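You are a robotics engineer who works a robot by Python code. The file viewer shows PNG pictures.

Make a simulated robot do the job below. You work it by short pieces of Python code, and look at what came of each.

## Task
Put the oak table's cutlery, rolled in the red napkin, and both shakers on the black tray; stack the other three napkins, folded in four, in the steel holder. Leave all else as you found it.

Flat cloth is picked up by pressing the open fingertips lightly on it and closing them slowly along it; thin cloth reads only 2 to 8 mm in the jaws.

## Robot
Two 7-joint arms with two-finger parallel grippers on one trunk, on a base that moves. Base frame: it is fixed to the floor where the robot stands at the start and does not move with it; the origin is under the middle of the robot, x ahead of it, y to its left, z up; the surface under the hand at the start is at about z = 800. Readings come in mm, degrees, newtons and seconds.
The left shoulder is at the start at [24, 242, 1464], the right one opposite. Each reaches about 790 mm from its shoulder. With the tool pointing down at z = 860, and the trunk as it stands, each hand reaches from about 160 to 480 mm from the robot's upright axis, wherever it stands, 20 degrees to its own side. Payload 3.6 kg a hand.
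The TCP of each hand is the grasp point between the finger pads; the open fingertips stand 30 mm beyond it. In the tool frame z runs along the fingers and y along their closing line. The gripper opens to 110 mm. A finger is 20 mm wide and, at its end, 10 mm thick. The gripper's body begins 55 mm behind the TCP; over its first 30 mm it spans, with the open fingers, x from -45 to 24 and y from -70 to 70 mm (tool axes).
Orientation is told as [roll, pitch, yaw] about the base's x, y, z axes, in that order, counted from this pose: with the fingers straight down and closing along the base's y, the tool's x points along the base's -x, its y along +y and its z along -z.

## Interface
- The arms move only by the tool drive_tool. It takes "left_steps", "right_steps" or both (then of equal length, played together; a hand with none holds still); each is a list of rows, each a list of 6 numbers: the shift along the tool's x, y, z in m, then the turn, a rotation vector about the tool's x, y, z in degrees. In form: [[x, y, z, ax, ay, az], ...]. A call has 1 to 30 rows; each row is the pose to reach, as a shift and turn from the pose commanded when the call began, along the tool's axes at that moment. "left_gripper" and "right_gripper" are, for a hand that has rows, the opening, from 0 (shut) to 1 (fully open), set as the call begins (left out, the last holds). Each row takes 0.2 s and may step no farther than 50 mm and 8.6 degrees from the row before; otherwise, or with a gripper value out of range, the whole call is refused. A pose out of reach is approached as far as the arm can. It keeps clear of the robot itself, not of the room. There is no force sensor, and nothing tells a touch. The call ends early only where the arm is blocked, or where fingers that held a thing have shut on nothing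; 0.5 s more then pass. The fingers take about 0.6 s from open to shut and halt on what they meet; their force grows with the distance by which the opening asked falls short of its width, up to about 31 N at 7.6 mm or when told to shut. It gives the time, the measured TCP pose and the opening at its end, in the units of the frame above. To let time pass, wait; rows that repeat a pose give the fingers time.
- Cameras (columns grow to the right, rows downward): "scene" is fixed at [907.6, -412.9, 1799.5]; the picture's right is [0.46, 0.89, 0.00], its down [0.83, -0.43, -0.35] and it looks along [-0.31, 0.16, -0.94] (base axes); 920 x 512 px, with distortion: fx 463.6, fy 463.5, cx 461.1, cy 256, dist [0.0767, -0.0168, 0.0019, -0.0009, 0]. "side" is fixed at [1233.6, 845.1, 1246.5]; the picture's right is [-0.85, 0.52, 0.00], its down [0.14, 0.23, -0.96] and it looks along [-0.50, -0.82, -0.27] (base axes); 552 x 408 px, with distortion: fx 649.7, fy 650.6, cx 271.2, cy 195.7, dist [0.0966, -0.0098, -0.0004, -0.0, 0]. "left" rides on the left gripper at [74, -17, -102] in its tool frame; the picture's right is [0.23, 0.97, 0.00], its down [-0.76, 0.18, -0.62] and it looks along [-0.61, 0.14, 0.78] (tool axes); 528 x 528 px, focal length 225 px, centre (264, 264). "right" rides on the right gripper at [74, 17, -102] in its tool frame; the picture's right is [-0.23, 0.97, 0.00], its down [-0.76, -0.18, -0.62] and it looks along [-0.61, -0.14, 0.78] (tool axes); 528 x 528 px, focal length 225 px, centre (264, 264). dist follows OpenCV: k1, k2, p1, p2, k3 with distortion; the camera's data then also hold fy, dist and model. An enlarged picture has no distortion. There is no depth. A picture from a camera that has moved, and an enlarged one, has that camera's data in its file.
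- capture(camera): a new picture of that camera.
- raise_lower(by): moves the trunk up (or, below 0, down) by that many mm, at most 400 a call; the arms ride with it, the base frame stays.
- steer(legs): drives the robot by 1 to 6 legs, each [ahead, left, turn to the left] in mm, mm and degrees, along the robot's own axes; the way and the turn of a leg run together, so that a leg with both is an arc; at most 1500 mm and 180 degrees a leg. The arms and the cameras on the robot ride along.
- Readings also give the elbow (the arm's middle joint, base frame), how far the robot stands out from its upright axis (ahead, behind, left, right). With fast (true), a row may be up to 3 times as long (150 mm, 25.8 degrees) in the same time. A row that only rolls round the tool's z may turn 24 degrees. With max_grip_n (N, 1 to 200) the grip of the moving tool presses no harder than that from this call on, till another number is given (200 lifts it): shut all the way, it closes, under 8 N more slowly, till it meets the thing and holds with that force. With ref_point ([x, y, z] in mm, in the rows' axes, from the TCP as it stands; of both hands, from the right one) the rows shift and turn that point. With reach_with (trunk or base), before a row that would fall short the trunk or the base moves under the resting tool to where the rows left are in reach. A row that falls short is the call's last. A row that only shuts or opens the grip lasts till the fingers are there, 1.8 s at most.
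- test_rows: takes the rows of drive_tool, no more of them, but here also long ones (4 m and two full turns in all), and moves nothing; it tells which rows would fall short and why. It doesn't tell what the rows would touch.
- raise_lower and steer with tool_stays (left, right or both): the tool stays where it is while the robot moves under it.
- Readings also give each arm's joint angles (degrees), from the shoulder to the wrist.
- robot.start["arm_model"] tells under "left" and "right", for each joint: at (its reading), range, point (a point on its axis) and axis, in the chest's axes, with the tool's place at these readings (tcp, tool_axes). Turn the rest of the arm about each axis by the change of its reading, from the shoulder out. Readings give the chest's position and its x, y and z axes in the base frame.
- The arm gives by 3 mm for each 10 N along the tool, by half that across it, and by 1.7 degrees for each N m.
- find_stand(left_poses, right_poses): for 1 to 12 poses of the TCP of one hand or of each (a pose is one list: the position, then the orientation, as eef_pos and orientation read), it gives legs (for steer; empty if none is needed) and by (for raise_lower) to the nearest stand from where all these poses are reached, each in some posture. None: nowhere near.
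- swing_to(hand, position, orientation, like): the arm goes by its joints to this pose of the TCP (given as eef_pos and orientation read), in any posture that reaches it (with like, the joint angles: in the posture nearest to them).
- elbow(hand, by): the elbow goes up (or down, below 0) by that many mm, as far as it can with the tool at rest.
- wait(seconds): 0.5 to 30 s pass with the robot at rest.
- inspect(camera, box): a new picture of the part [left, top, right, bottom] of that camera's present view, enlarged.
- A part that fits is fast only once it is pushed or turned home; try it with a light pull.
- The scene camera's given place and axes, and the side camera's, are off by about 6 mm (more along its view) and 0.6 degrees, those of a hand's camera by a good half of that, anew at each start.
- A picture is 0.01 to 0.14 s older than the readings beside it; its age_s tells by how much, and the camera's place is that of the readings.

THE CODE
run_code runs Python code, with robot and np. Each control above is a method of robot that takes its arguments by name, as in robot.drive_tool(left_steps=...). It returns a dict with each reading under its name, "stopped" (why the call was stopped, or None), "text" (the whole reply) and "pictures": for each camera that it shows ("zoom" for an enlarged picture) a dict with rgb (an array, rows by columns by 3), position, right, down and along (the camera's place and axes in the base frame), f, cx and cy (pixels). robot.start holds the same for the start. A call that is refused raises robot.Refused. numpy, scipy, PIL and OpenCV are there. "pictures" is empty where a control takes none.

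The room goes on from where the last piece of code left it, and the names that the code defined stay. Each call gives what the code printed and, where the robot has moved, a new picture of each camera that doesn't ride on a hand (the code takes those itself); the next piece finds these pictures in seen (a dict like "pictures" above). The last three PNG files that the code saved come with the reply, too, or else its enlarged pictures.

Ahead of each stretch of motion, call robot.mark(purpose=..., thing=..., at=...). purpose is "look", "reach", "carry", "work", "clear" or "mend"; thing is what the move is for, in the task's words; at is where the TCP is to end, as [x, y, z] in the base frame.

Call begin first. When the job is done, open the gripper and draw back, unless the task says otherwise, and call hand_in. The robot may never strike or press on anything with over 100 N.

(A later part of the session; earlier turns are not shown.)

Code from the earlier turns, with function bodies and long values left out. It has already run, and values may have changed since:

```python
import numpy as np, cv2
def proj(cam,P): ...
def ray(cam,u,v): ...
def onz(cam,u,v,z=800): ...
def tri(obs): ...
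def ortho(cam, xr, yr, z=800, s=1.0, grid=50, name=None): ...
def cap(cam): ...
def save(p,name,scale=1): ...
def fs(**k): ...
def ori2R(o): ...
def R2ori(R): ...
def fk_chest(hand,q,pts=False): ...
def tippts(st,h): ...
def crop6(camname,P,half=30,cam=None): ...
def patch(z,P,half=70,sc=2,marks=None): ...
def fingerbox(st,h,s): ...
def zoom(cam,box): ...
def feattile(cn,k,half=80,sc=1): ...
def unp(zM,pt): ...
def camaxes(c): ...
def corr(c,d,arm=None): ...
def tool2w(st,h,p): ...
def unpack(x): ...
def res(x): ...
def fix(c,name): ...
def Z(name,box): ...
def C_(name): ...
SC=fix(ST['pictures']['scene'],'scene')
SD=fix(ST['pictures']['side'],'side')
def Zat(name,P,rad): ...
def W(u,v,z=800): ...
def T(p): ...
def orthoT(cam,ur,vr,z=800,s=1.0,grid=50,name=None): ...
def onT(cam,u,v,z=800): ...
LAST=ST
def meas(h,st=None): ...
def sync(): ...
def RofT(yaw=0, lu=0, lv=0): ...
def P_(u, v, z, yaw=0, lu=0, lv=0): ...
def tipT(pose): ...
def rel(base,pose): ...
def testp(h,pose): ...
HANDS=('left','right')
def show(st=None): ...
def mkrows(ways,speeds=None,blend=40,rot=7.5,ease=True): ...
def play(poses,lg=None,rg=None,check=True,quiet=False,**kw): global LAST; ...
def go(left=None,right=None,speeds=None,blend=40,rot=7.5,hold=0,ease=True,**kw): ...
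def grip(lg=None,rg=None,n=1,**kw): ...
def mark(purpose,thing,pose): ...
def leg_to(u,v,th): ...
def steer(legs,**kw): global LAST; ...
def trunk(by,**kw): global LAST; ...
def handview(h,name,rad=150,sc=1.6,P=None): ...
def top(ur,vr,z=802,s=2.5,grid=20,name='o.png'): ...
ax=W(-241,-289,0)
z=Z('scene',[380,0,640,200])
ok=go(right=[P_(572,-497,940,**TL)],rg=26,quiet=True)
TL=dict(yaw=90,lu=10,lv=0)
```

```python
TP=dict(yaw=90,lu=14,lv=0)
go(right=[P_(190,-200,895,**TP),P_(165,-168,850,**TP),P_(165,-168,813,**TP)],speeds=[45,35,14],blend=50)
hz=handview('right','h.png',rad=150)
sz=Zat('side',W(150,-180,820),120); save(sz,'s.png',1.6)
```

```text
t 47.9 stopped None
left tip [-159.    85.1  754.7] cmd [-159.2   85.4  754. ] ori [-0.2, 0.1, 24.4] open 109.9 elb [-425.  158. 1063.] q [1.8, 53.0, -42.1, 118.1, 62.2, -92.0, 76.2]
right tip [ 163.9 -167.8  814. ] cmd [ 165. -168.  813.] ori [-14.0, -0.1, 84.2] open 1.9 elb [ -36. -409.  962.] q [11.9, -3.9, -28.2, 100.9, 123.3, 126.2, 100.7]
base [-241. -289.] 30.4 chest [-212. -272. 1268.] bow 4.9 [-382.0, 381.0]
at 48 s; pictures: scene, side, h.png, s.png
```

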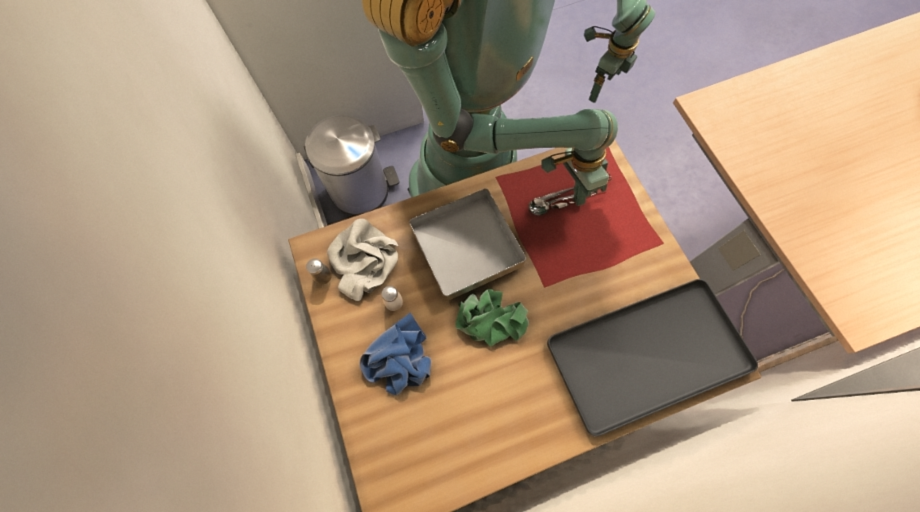

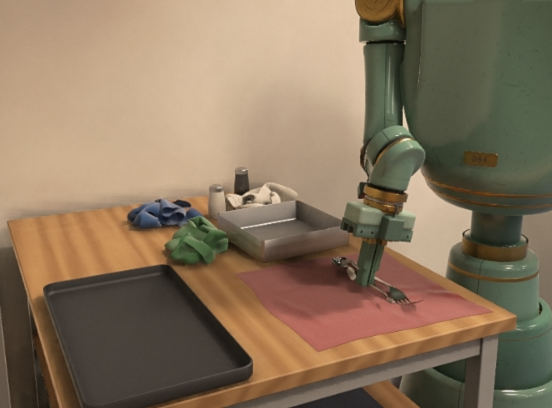

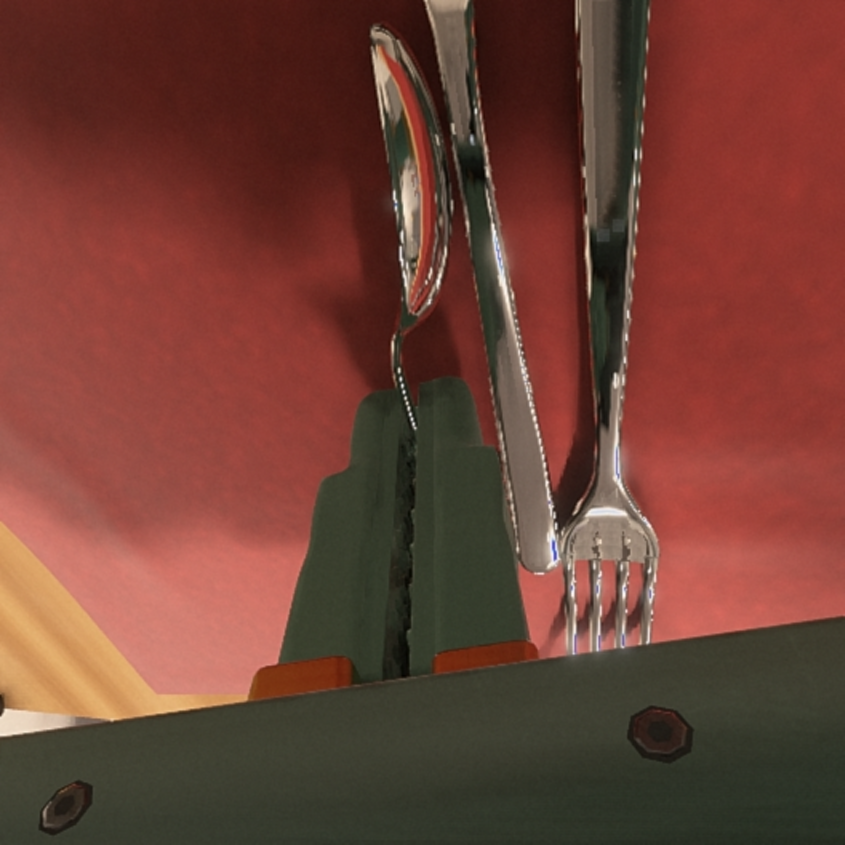

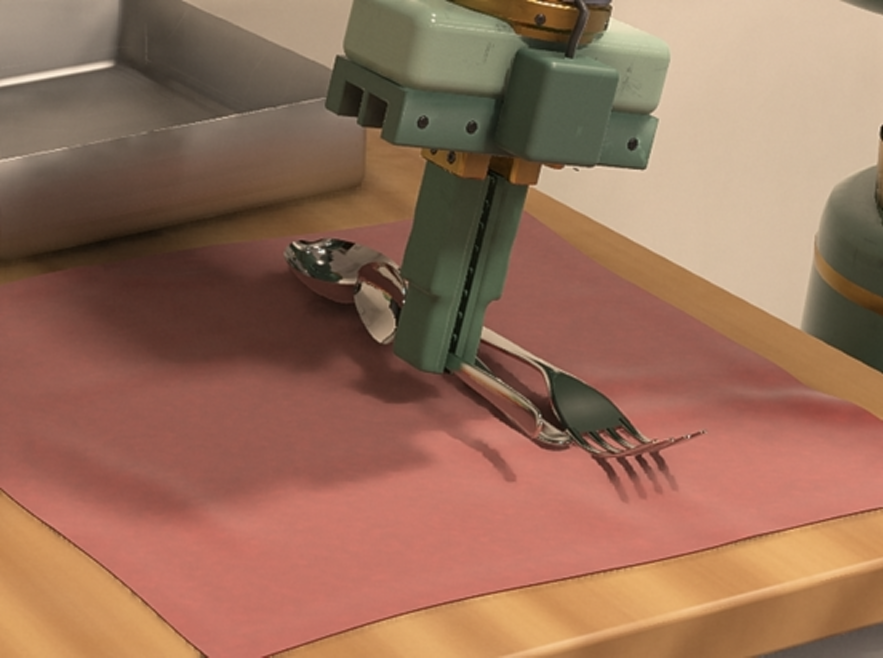

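```python
go(right=[P_(164,-168,810.5,**TP)],speeds=10,quiet=True)
grip(rg=14,quiet=True)
mark('reach','red napkin',P_(40,-294,801,yaw=90))
ok=go(left=[P_(-158,84,790,yaw=20),P_(-150,70,870,yaw=-15),P_(-125,35,890,yaw=-60)],
      right=[P_(156,-168,845,**TP),P_(125,-215,880,yaw=90,lu=7),P_(75,-290,880,yaw=90)],speeds=[25,42,42],blend=40,lg=26)
zz=top((0,340),(-350,0),z=806)
if ok: steer([leg_to(-200,-240,0)],tool_stays='right')
```

```text
t 52.4 stopped None
left tip [-124.9   34.6  890.8] cmd [-125.   35.  890.] ori [0.0, 0.1, -66.2] open 25.7 elb [-363.  197. 1083.] q [24.4, 54.1, -52.4, 139.9, 90.9, -123.8, 21.4]
right tip [  74.5 -290.7  880.6] cmd [  75. -290.  880.] ori [-0.1, -0.1, 84.2] open 13.8 elb [  38. -554.  987.] q [11.4, 27.7, -39.1, 134.7, 134.1, 164.9, 100.2]
base [-241. -289.] 30.4 chest [-212. -272. 1268.] bow 4.9 [-382.0, 381.0]
t 55.7 stopped stopped in leg 1: the robot was blocked (the scanner: something stands in the base's way); the commanded pose is now the measured one
left tip [-84.1  31.7 890.6] cmd [-84.1  31.7 890.6] ori [0.0, 0.1, -72.4] open 25.7 elb [-303.  219. 1083.] q [24.4, 54.1, -52.4, 139.9, 90.8, -123.7, 21.5]
right tip [  74.1 -291.1  880.1] cmd [  74.1 -291.1  880.1] ori [-0.1, 0.3, 84.1] open 13.8 elb [  29. -553.  987.] q [16.3, 25.9, -44.8, 132.0, 134.8, 165.0, 98.3]
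base [-231. -275.] 23.6 chest [-205. -263. 1268.] bow 4.9 [-382.0, 381.0]
time: 55.7
left_eef_pos: [354.6, 297.5, 920.6]
left_orientation: [0.0, 0.1, -72.4]
left_opening: 25.7
left_joint angles: [24.4, 54.1, -52.4, 139.9, 90.8, -123.7, 21.5]
left_elbow: [155.9, 506.1, 1082.8]
right_eef_pos: [479.0, -39.6, 910.1]
right_orientation: [-0.1, 0.3, 84.1]
right_opening: 13.8
right_joint angles: [16.3, 25.9, -44.8, 132.0, 134.8, 165.0, 98.3]
right_elbow: [407.9, -295.8, 987.1]
trunk travel left (down, up): [-382.0, 381.0]
robot x, y, heading: [177.1, 7.6, 17.7]
stands out: [330.0, 310.0, 550.0, 430.0]
chest position: [204.7, 16.7, 1268.4]
chest axes: [[0.9486, 0.3051, -0.0845], [-0.3062, 0.952, -0.0001], [0.0804, 0.0259, 0.9964]]
stopped in leg 1: the robot was blocked (the scanner: something stands in the base's way); the commanded pose is now the measured one
at 56 s; pictures: scene, side, o.png
```

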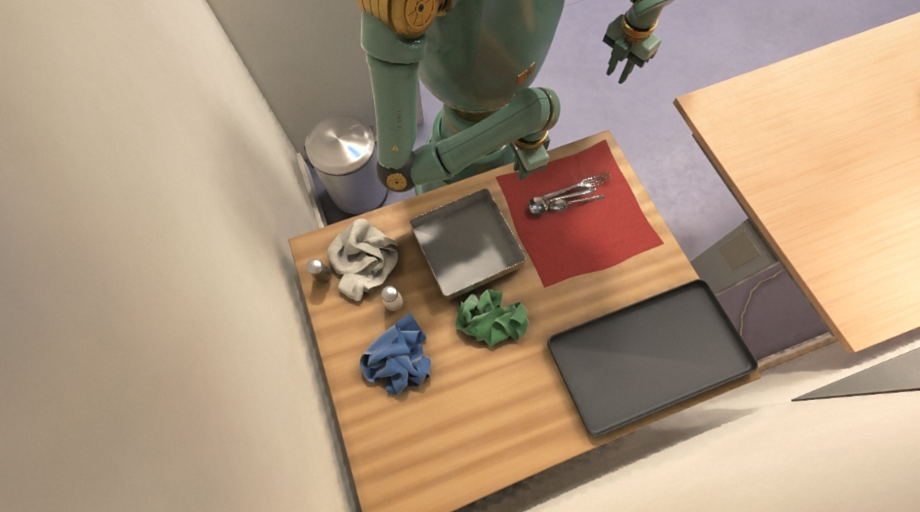

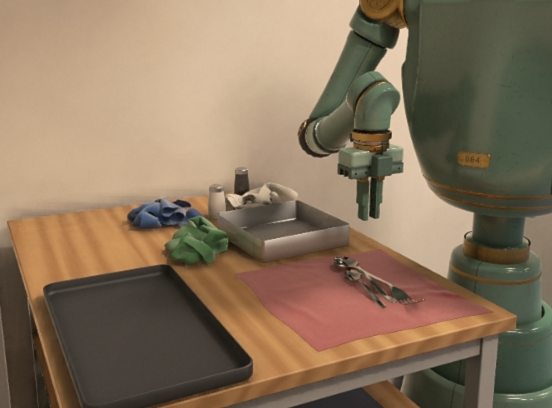

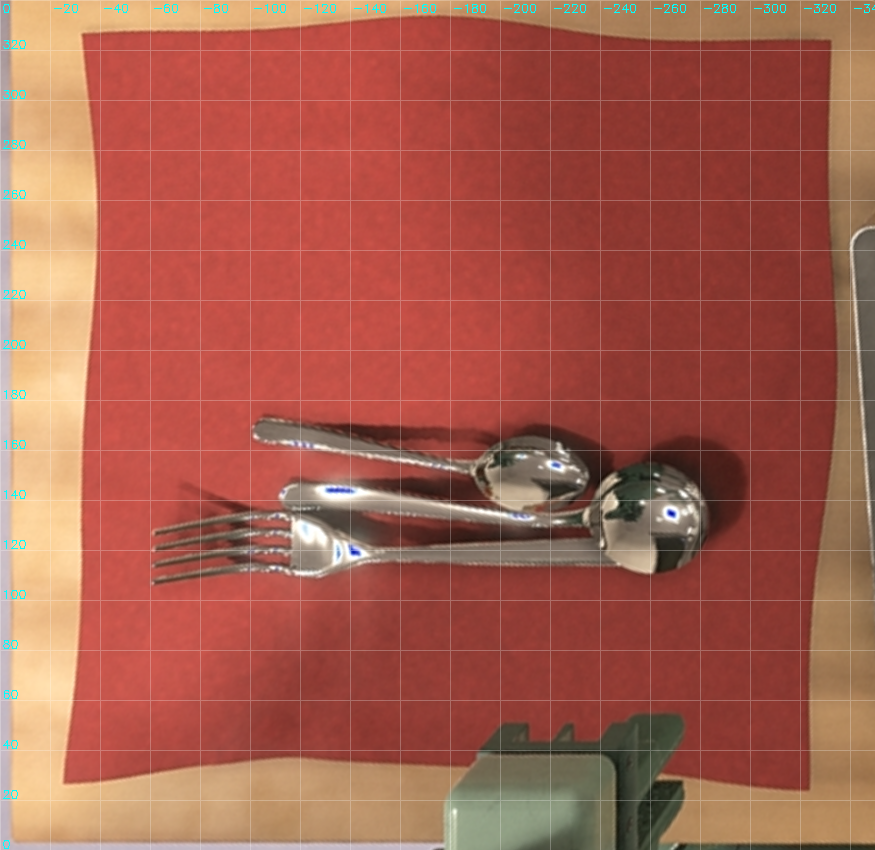

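```python
steer([leg_to(-232,-235,0)],tool_stays='right')
c=C_('right'); save(c,'h.png',1.4)
```

```text
t 59.6 stopped None
left tip [ 25.  -12.1 890.5] cmd [ 25.  -12.1 890.5] ori [0.0, 0.1, -95.8] open 25.7 elb [-101.  247. 1083.] q [24.5, 54.1, -52.4, 139.9, 90.9, -123.8, 21.6]
right tip [  74.2 -290.   879.9] cmd [  74.2 -290.   879.9] ori [-0.1, 0.2, 84.2] open 13.8 elb [ -41. -532.  992.] q [29.0, 14.8, -55.9, 118.4, 141.1, 159.9, 87.4]
base [-233. -235.] 0.4 chest [-203. -234. 1268.] bow 4.9 [-381.0, 382.0]
at 60 s; pictures: scene, side, h.png
```

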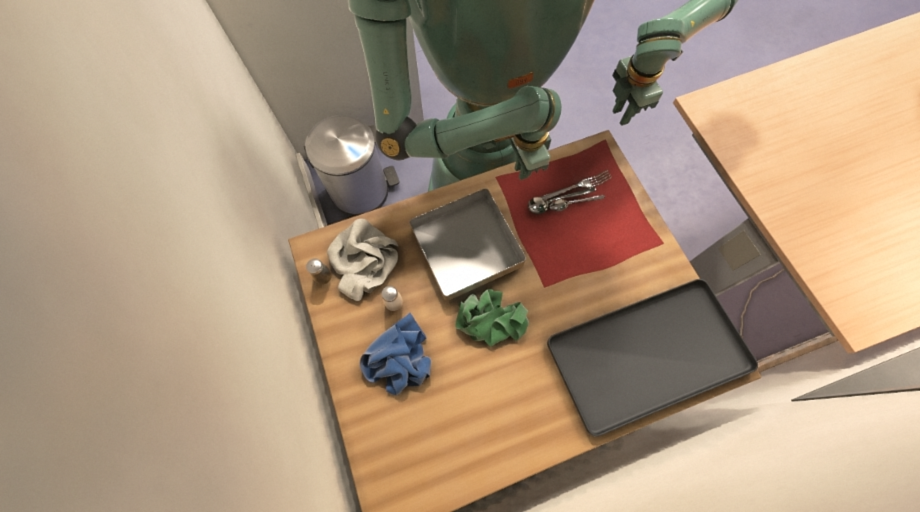

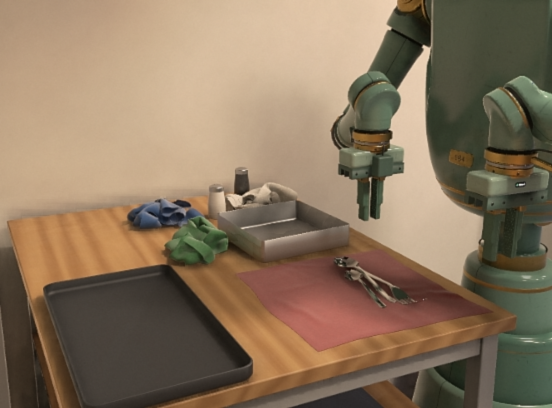

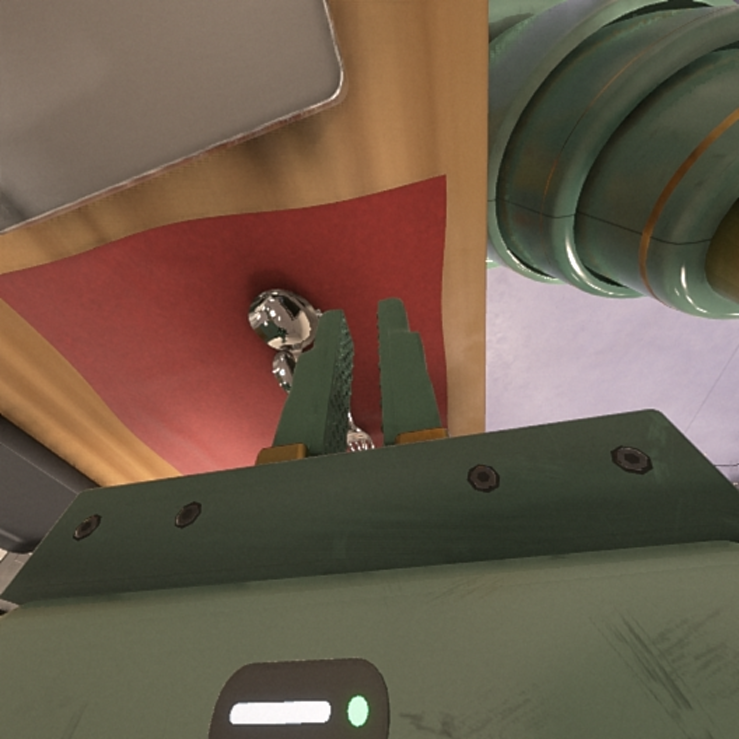

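```python
YL,YR=-90,90
mark('reach','red napkin',P_(45,-294,801,yaw=90))
go(left=[P_(44,-46,850,yaw=YL),P_(46,-48,815,yaw=YL)],right=[P_(48,-296,850,yaw=YR),P_(44,-297,815,yaw=YR)],speeds=[35,22],blend=25,lg=28,rg=28)
def both(ur,vrL,vrR,z=801.5,s=3,name='o.png',rad=170):
    ims=[]
    for h,vr in(('left',vrL),('right',vrR)):
        m=meas(h);c=C_(h);u,v=proj(c,m[0]+30*m[1][:,2]); zc=Z(h,[u-rad,v-rad,u+rad,v+rad])
        ims.append(orthoT(zc,ur,vr,z=z,s=s,grid=10 if s>=3 else 20))
    save(np.hstack(ims),name)
both((-10,110),(-110,10),(-350,-230),s=4)
```

```text
t 61.1 stopped None
left tip [ 46.4 -47.9 815. ] cmd [ 46. -48. 815.] ori [0.1, 0.1, -96.0] open 28.6 elb [-101.  202. 1036.] q [20.9, 42.7, -56.5, 124.6, 75.0, -116.3, 11.6]
right tip [  44.1 -297.1  814.9] cmd [  44. -297.  815.] ori [-0.1, 0.2, 84.4] open 27.8 elb [-122. -523.  963.] q [12.6, 12.7, -50.2, 115.5, 139.0, 142.4, 89.4]
base [-233. -235.] 0.4 chest [-203. -234. 1269.] bow 4.9 [-381.0, 382.0]
at 61 s; pictures: scene, side, o.png
```

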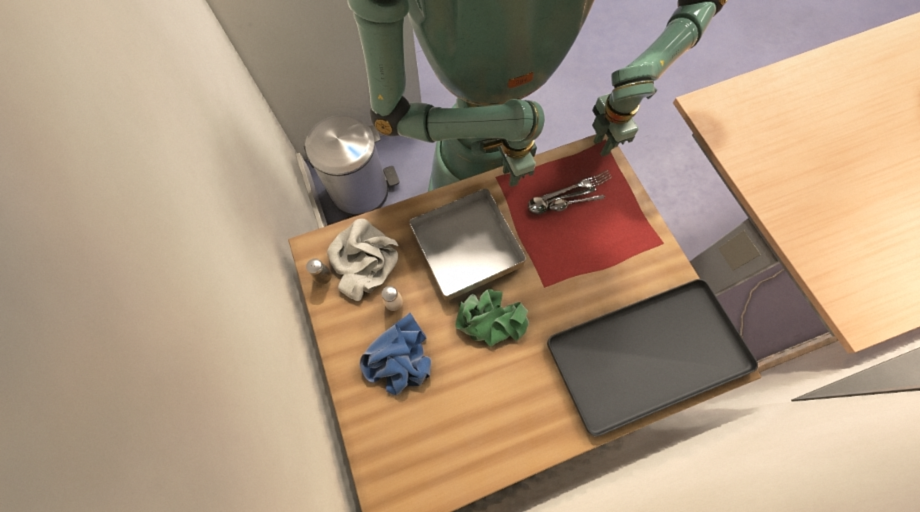

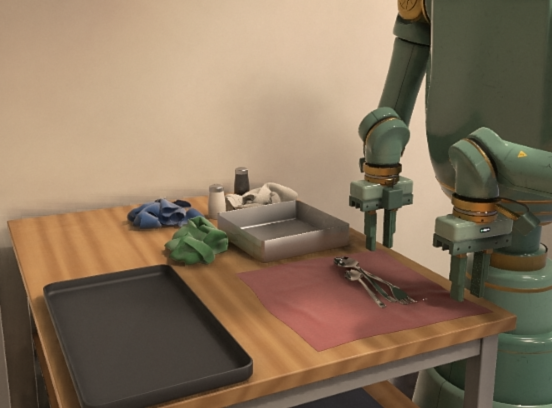

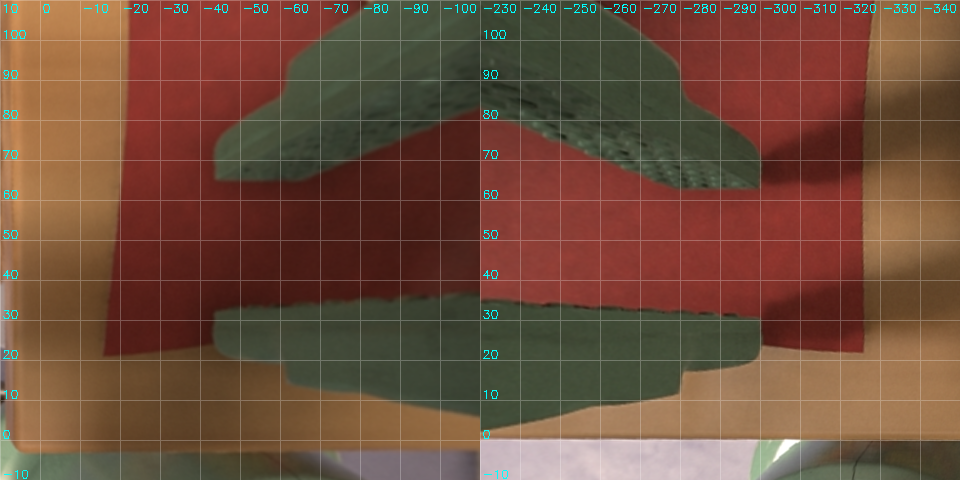

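```python
go(left=[P_(45,-45,799.5,yaw=YL)],right=[P_(44.5,-298,799.5,yaw=YR)],speeds=8,hold=1)
```

```text
t 62.3 stopped None
left tip [ 44.9 -44.7 799.9] cmd [ 45.  -45.  799.5] ori [0.2, 0.1, -96.0] open 28.6 elb [-110.  200. 1031.] q [18.6, 42.2, -55.5, 122.5, 71.6, -113.3, 8.1]
right tip [  44.7 -298.   800.6] cmd [  44.5 -298.   799.5] ori [-0.1, 0.2, 84.4] open 27.8 elb [-134. -518.  960.] q [10.2, 11.6, -48.2, 113.3, 139.6, 138.0, 89.5]
base [-233. -235.] 0.4 chest [-203. -235. 1268.] bow 4.9 [-381.0, 382.0]
at 62 s; pictures: scene, side
```

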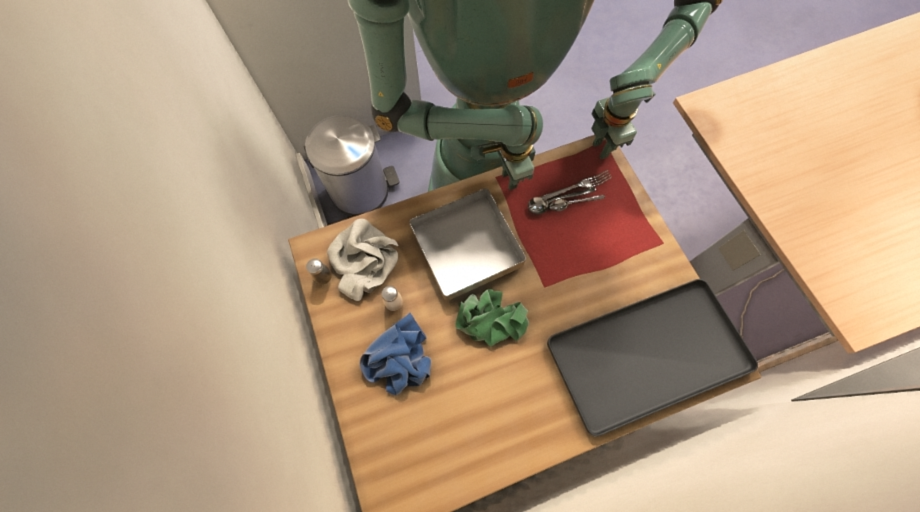

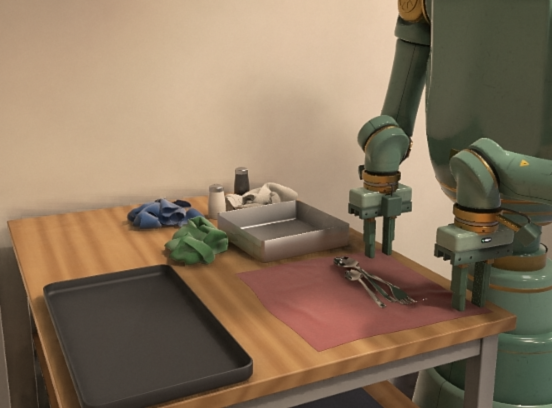

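```python
def tips(name='s.png',rad=45,cam='side',hs=HANDS,sc=1):
    ims=[]
    for h in hs:
        m=meas(h); z=Zat(cam,m[0]+22*m[1][:,2],rad); ims.append(z['rgb'])
    save(np.hstack(ims),name,sc)
def hviews(name='h.png',rad=90,hs=HANDS,sc=1):
    ims=[]
    for h in hs:
        m=meas(h);c=C_(h);u,v=proj(c,m[0]+30*m[1][:,2]); ims.append(Z(h,[u-rad,v-rad,u+rad,v+rad])['rgb'])
    save(np.hstack(ims),name,sc)
tips();hviews()
```

```text
at 62 s; pictures: s.png, h.png
```

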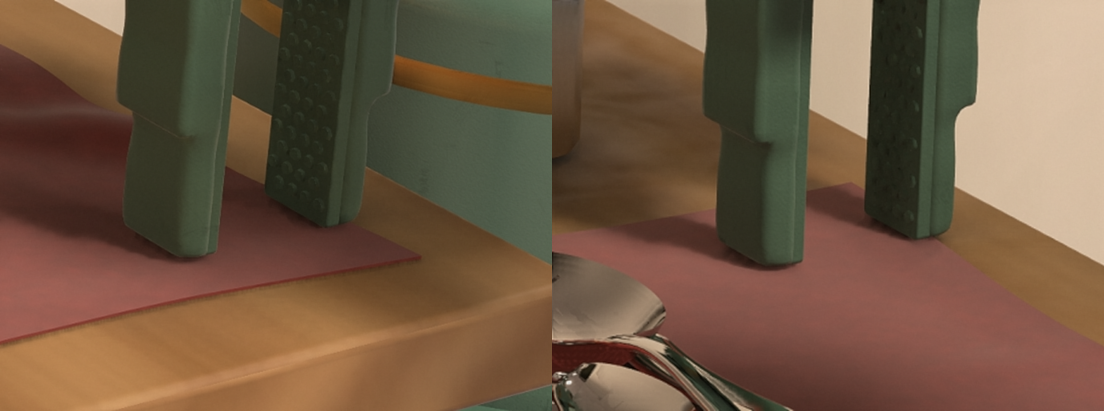

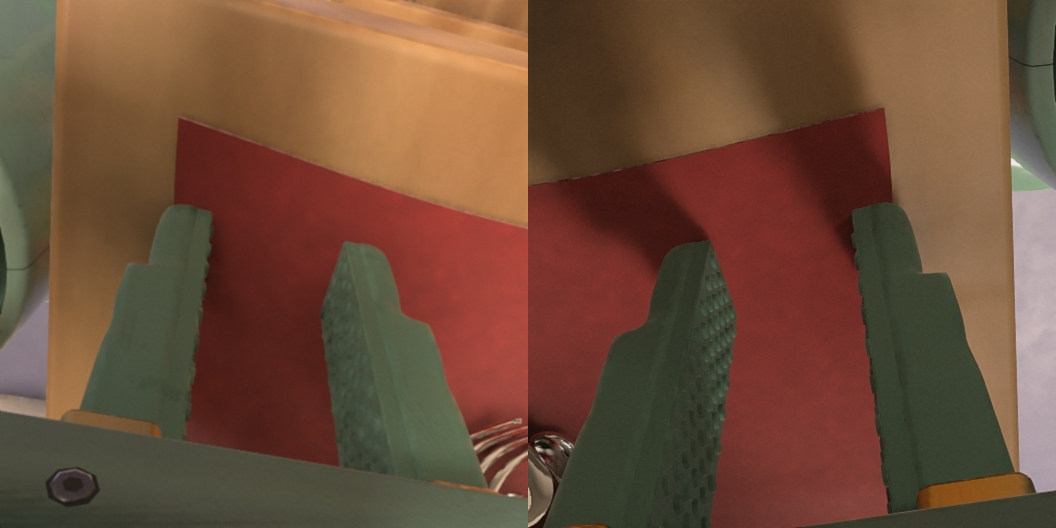

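```python
go(left=[P_(45,-45,798,yaw=YL)],right=[P_(44.5,-298,799,yaw=YR)],speeds=8)
ps=mkrows({'left':[P_(54,-45,798,yaw=YL)],'right':[P_(53.5,-298,799,yaw=YR)]},speeds=3.1,ease=False)
for h in ps: ps[h]+=[ps[h][-1]]*2
play(ps,lg=0,rg=0,max_grip_n=7.5)
tips();hviews()
```

```text
t 63.3 stopped None
left tip [ 45.1 -44.8 799.7] cmd [ 45. -45. 798.] ori [0.0, 0.1, -96.0] open 27.5 elb [-110.  200. 1031.] q [18.7, 42.2, -55.5, 122.4, 71.8, -113.4, 8.1]
right tip [  44.7 -298.   800.6] cmd [  44.5 -298.   799. ] ori [-0.1, 0.2, 84.4] open 27.8 elb [-134. -518.  960.] q [10.2, 11.6, -48.3, 113.3, 139.6, 138.0, 89.5]
base [-233. -235.] 0.4 chest [-203. -235. 1268.] bow 4.8 [-381.0, 382.0]
t 64.8 stopped None
left tip [ 53.6 -45.2 799.7] cmd [ 54. -45. 798.] ori [-0.1, 0.0, -95.9] open 10.5 elb [-105.  197. 1030.] q [19.8, 41.5, -55.2, 120.9, 72.7, -113.3, 7.3]
right tip [  53.4 -298.4  801. ] cmd [  53.5 -298.   799. ] ori [0.1, 0.2, 83.9] open 5.4 elb [-128. -514.  960.] q [11.1, 10.9, -47.3, 111.9, 140.0, 138.1, 88.9]
base [-233. -235.] 0.4 chest [-203. -234. 1268.] bow 4.8 [-381.0, 382.0]
at 65 s; pictures: scene, side, s.png, h.png
```

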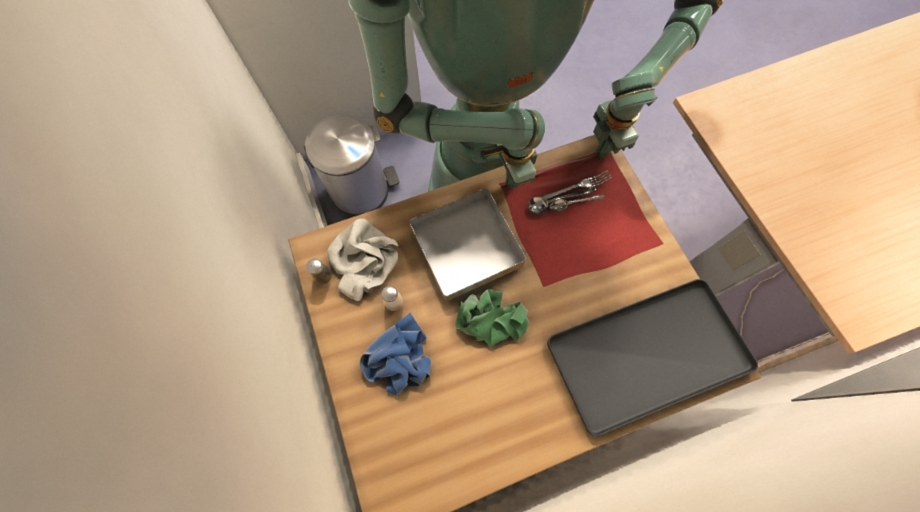

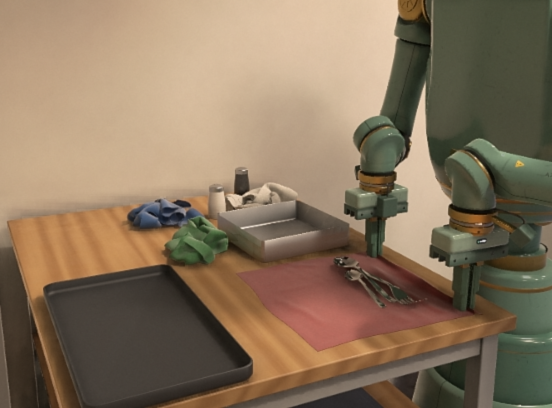

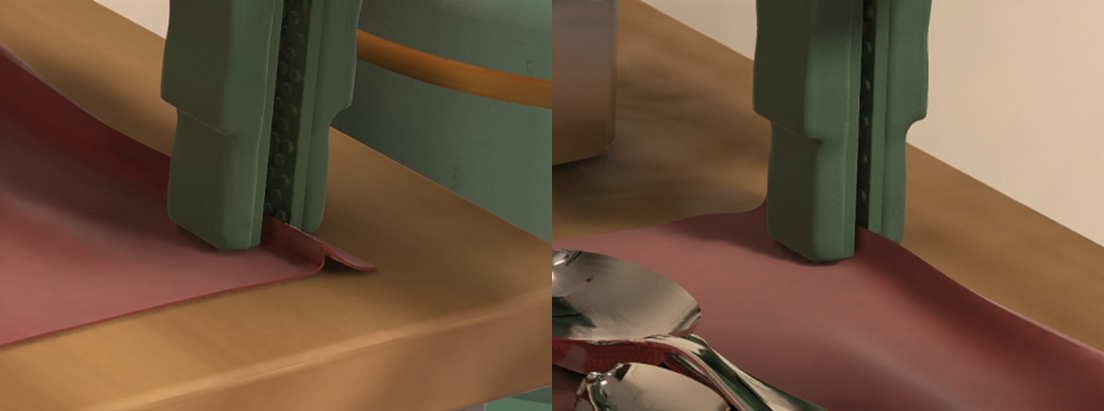

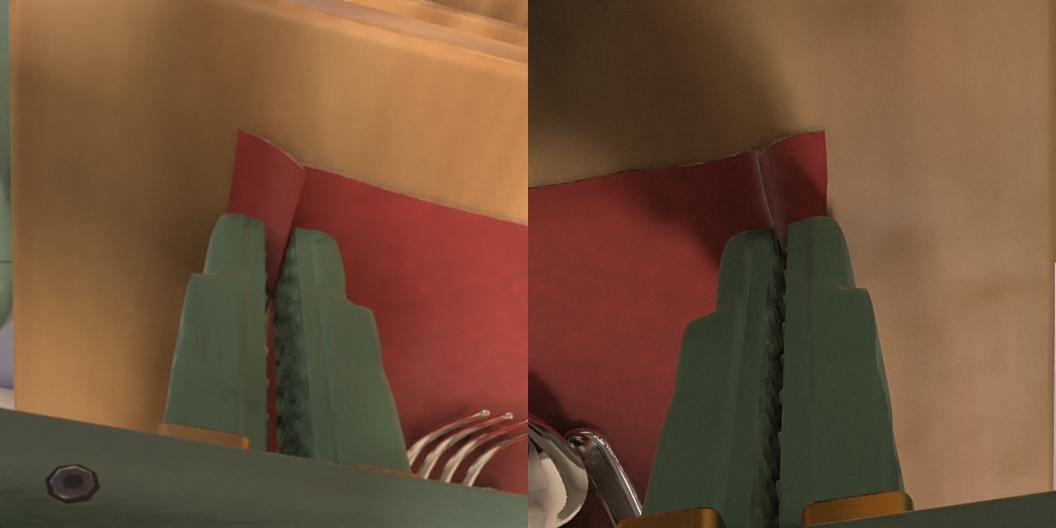

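```python
grip(lg=0,rg=0,n=2,max_grip_n=200)
def two(pts,vL,vR,du=(0,0)):
    return dict(left=[P_(u+du[0],vL,z,yaw=YL,lu=l) for u,z,l in pts],right=[P_(u+du[1],vR,z,yaw=YR,lu=l) for u,z,l in pts])
mark('work','red napkin',P_(160,-298,824,yaw=90,lu=-25))
go(**two([(60,828,0),(95,856,-8),(135,852,-20),(160,826,-25)],-45,-298),speeds=16,blend=25)
tips(rad=70);hviews(rad=150)
zz=top((0,340),(-350,0),z=812,s=2)
```

```text
t 65.5 stopped None
left tip [ 53.7 -45.  799.7] cmd [ 54. -45. 798.] ori [-0.1, 0.0, -95.9] open 1.9 elb [-105.  197. 1030.] q [19.8, 41.6, -55.2, 120.9, 72.7, -113.3, 7.2]
right tip [  53.4 -298.3  801.1] cmd [  53.5 -298.   799. ] ori [0.1, 0.2, 84.3] open 1.9 elb [-128. -514.  961.] q [11.2, 11.0, -47.4, 111.9, 140.1, 138.1, 88.6]
base [-233. -235.] 0.4 chest [-203. -234. 1268.] bow 4.8 [-381.0, 382.0]
t 68.4 stopped None
left tip [160.1 -45.1 826. ] cmd [160. -45. 826.] ori [-24.7, -0.1, -95.7] open 1.9 elb [  19.  125. 1060.] q [46.3, 26.4, -56.9, 79.0, 113.9, -134.3, 2.3]
right tip [ 160.3 -298.   826.5] cmd [ 160. -298.  826.] ori [24.9, 0.2, 84.0] open 1.9 elb [  15. -464. 1024.] q [40.0, 1.5, -40.9, 69.1, 154.2, 154.2, 66.8]
base [-233. -235.] 0.4 chest [-203. -235. 1268.] bow 4.9 [-381.0, 382.0]
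at 68 s; pictures: scene, side, s.png, h.png, o.png
```

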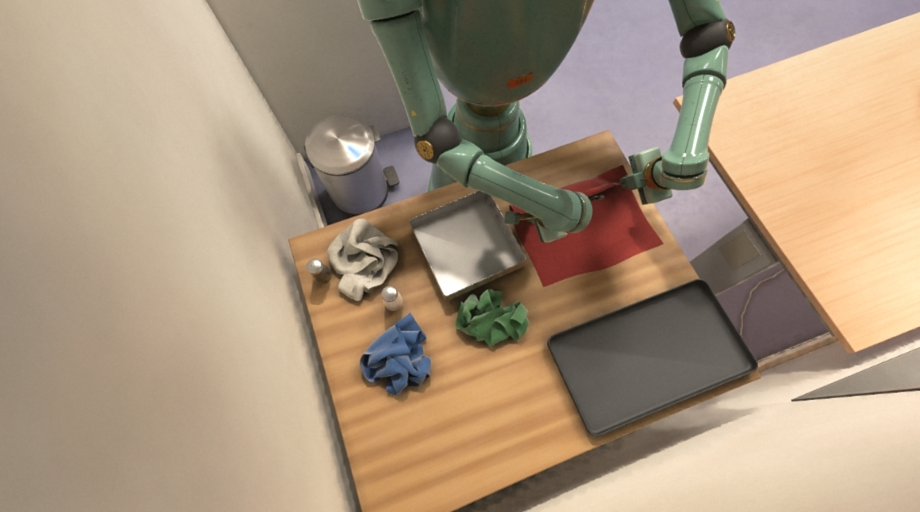

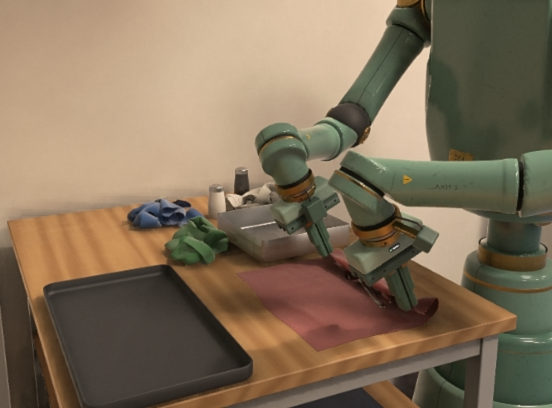

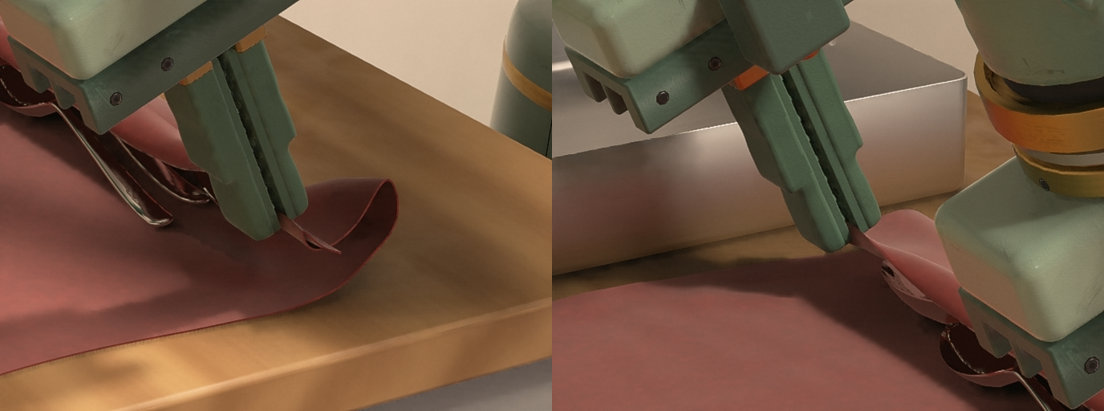

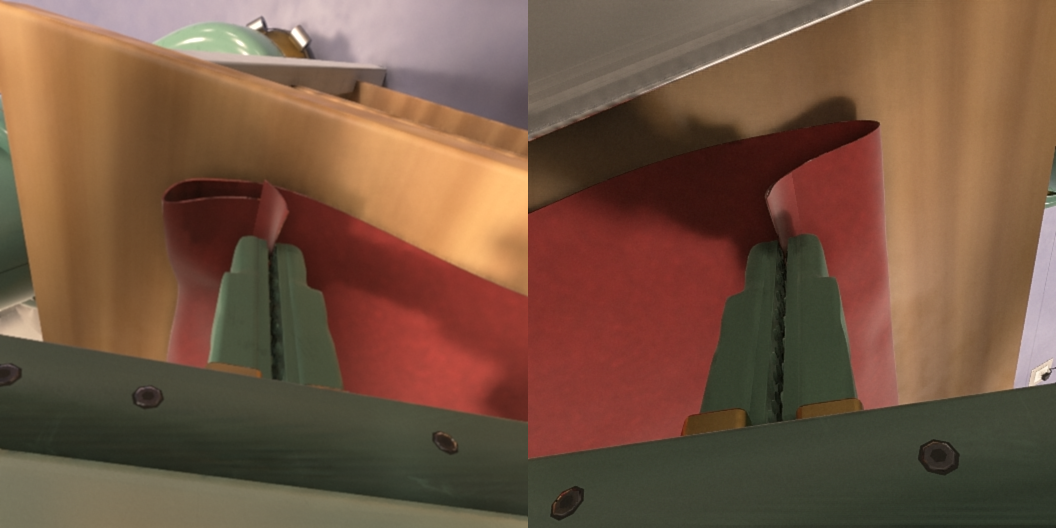

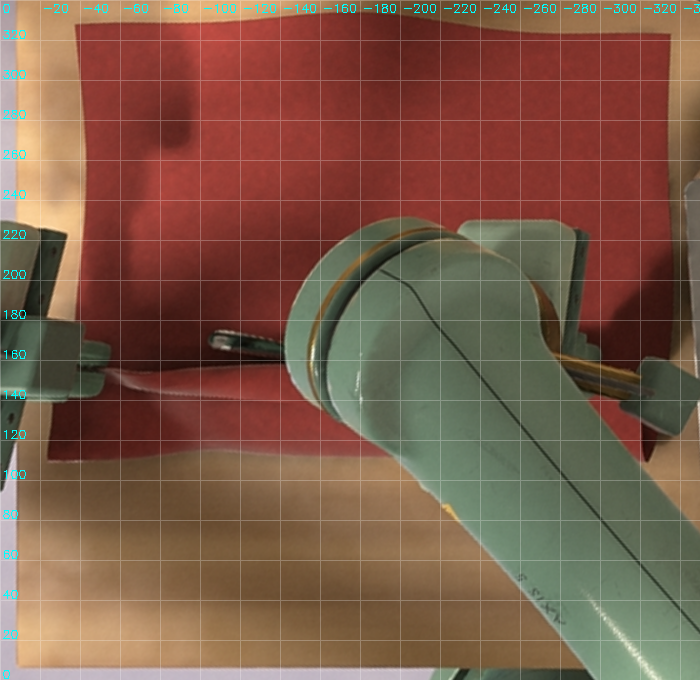

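```python
go(**two([(175,822,-25),(186,811,-25)],-45,-298),speeds=10,blend=10)
tips(rad=70);hviews(rad=150)
```

```text
t 69.9 stopped None
left tip [186.4 -45.2 811.1] cmd [186. -45. 811.] ori [-25.1, 0.1, -95.7] open 1.9 elb [  32.   98. 1059.] q [48.0, 21.2, -55.0, 67.5, 108.8, -132.8, -5.3]
right tip [ 186.6 -298.   810.9] cmd [ 186. -298.  811.] ori [24.8, 0.2, 84.0] open 1.9 elb [  22. -430. 1033.] q [41.5, -5.5, -30.7, 56.6, 145.9, 148.4, 61.2]
base [-233. -235.] 0.4 chest [-202. -235. 1268.] bow 4.9 [-381.0, 382.0]
at 70 s; pictures: scene, side, s.png, h.png
```

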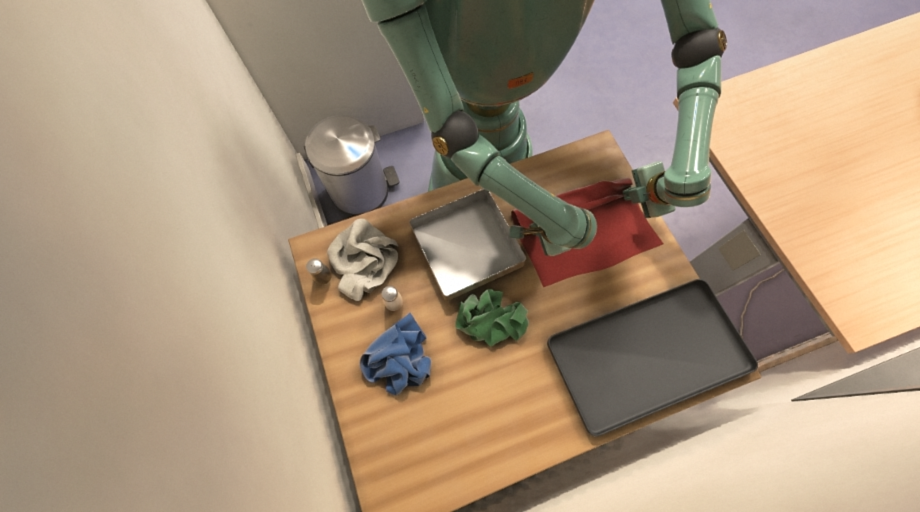

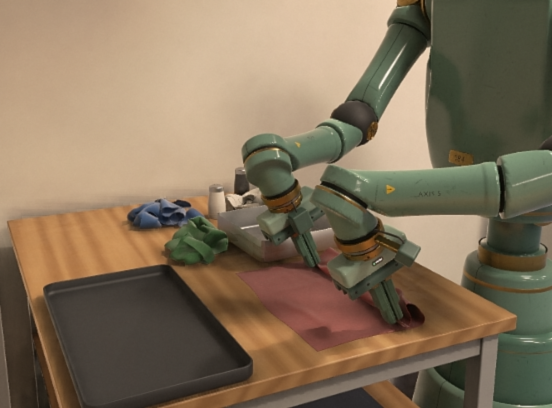

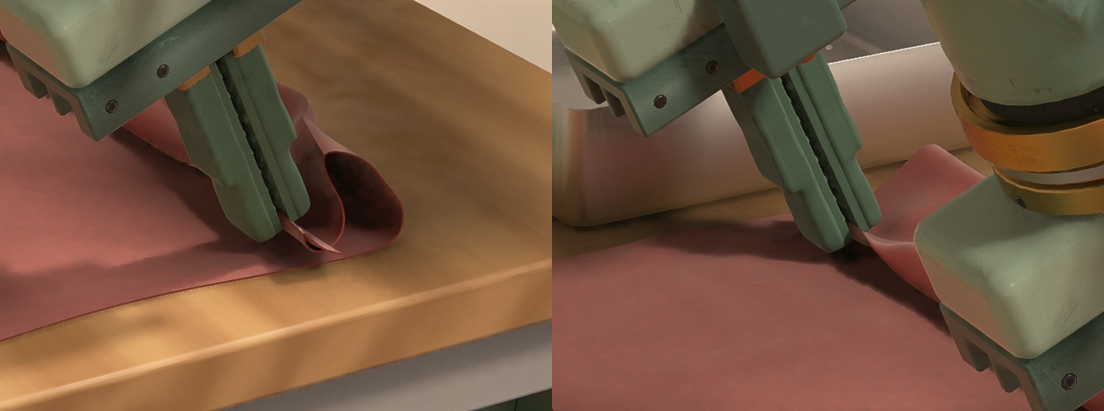

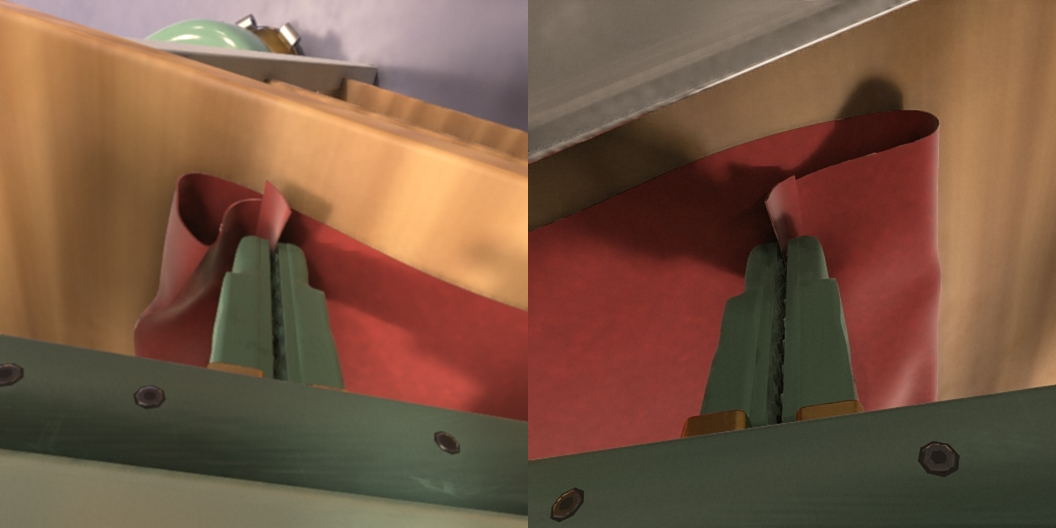

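```python
grip(lg=22,rg=22,quiet=True)
mark('reach','red napkin',P_(304,-305,801,yaw=90))
go(left=[P_(208,-45,840,yaw=YL,lu=-22),P_(280,-50,850,yaw=YL,lu=-3),P_(304,-53,817,yaw=YL)],
   right=[P_(208,-298,840,yaw=YR,lu=-22),P_(280,-303,850,yaw=YR,lu=-3),P_(303,-306,817,yaw=YR)],speeds=[20,35,22],blend=30,lg=28,rg=28)
both((240,360),(-110,10),(-360,-240),s=4)
sz=Zat('side',W(150,-150,820),130); save(sz,'s.png',1.6)
```

```text
t 73.1 stopped None
left tip [303.5 -52.4 817.3] cmd [304. -53. 817.] ori [-0.3, 0.1, -95.9] open 27.8 elb [  46.   77. 1066.] q [50.4, 16.7, -49.1, 63.0, 76.8, -107.9, -24.8]
right tip [ 303.2 -305.8  817.3] cmd [ 303. -306.  817.] ori [0.0, -0.2, 84.3] open 27.8 elb [  30. -404. 1047.] q [43.7, -12.0, -15.2, 53.4, 142.6, 114.9, 71.3]
base [-233. -235.] 0.4 chest [-202. -235. 1268.] bow 4.9 [-381.0, 382.0]
at 73 s; pictures: scene, side, o.png, s.png
```

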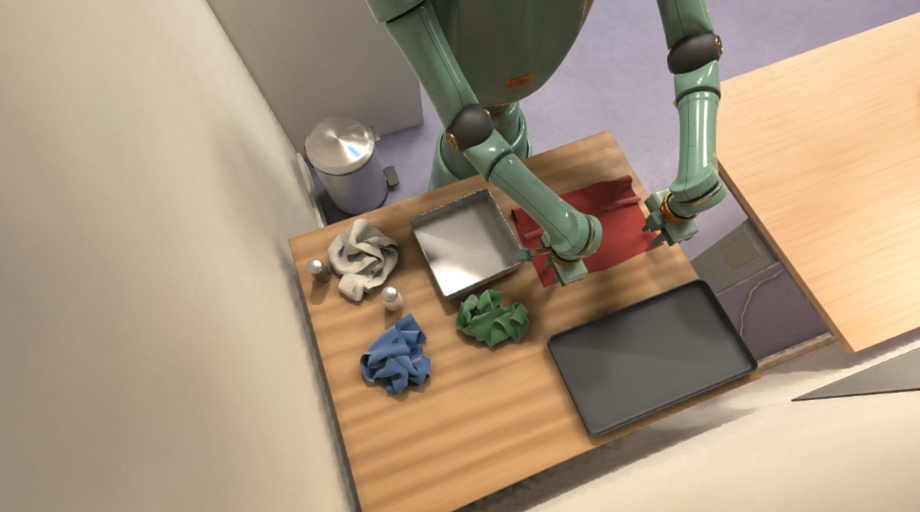

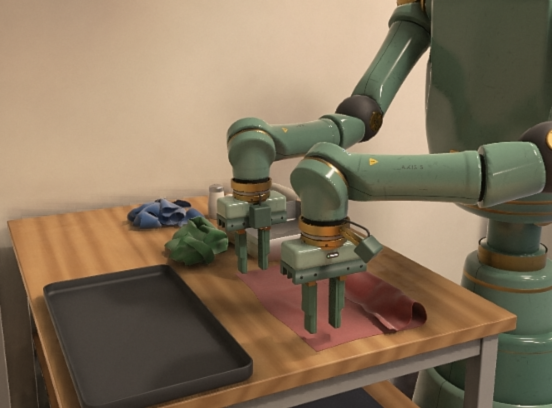

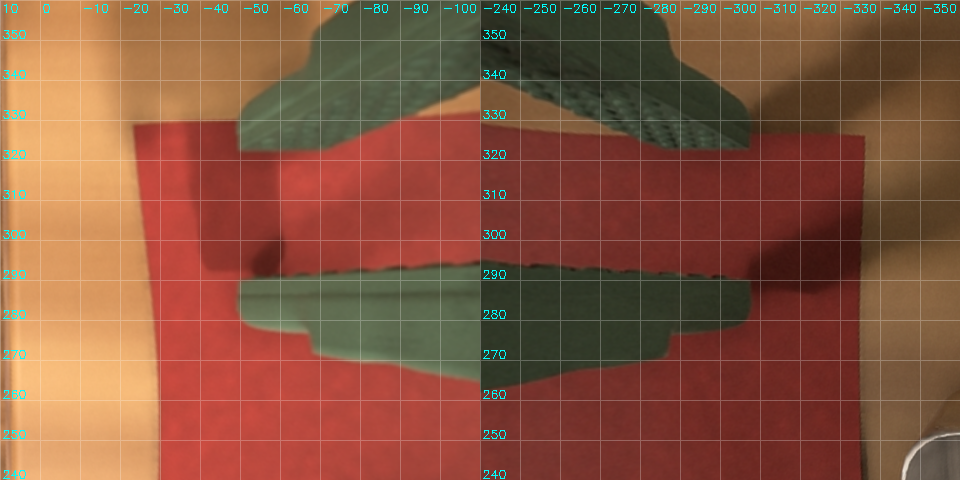

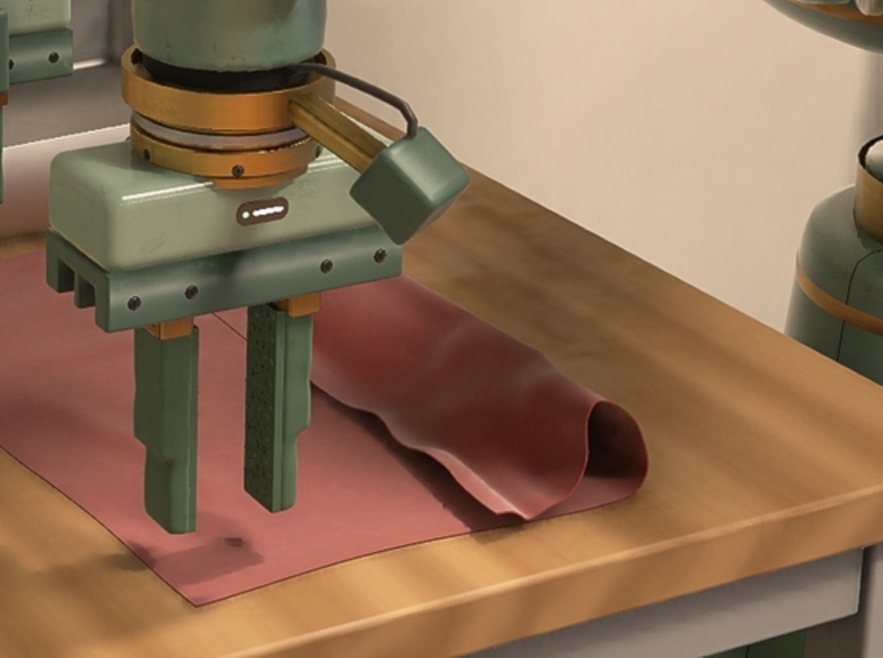

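```python
def pinch(L=None,R=None,zs=None,shift=(0,0),press=1.8):
    pass
go(left=[P_(308,-52,799,yaw=YL)],right=[P_(305,-308,800,yaw=YR)],speeds=8,hold=1)
```

```text
t 74.3 stopped None
left tip [307.4 -51.7 802.3] cmd [308. -52. 799.] ori [0.0, 0.2, -95.9] open 27.8 elb [  48.   69. 1066.] q [50.6, 15.2, -49.6, 58.3, 74.0, -103.4, -28.7]
right tip [ 305.5 -307.5  803.6] cmd [ 305. -308.  800.] ori [-0.2, -0.2, 84.3] open 27.5 elb [  32. -399. 1051.] q [44.3, -12.8, -13.0, 49.2, 143.3, 109.7, 72.8]
base [-233. -235.] 0.4 chest [-204. -235. 1268.] bow 4.8 [-381.0, 382.0]
at 74 s; pictures: scene, side
```

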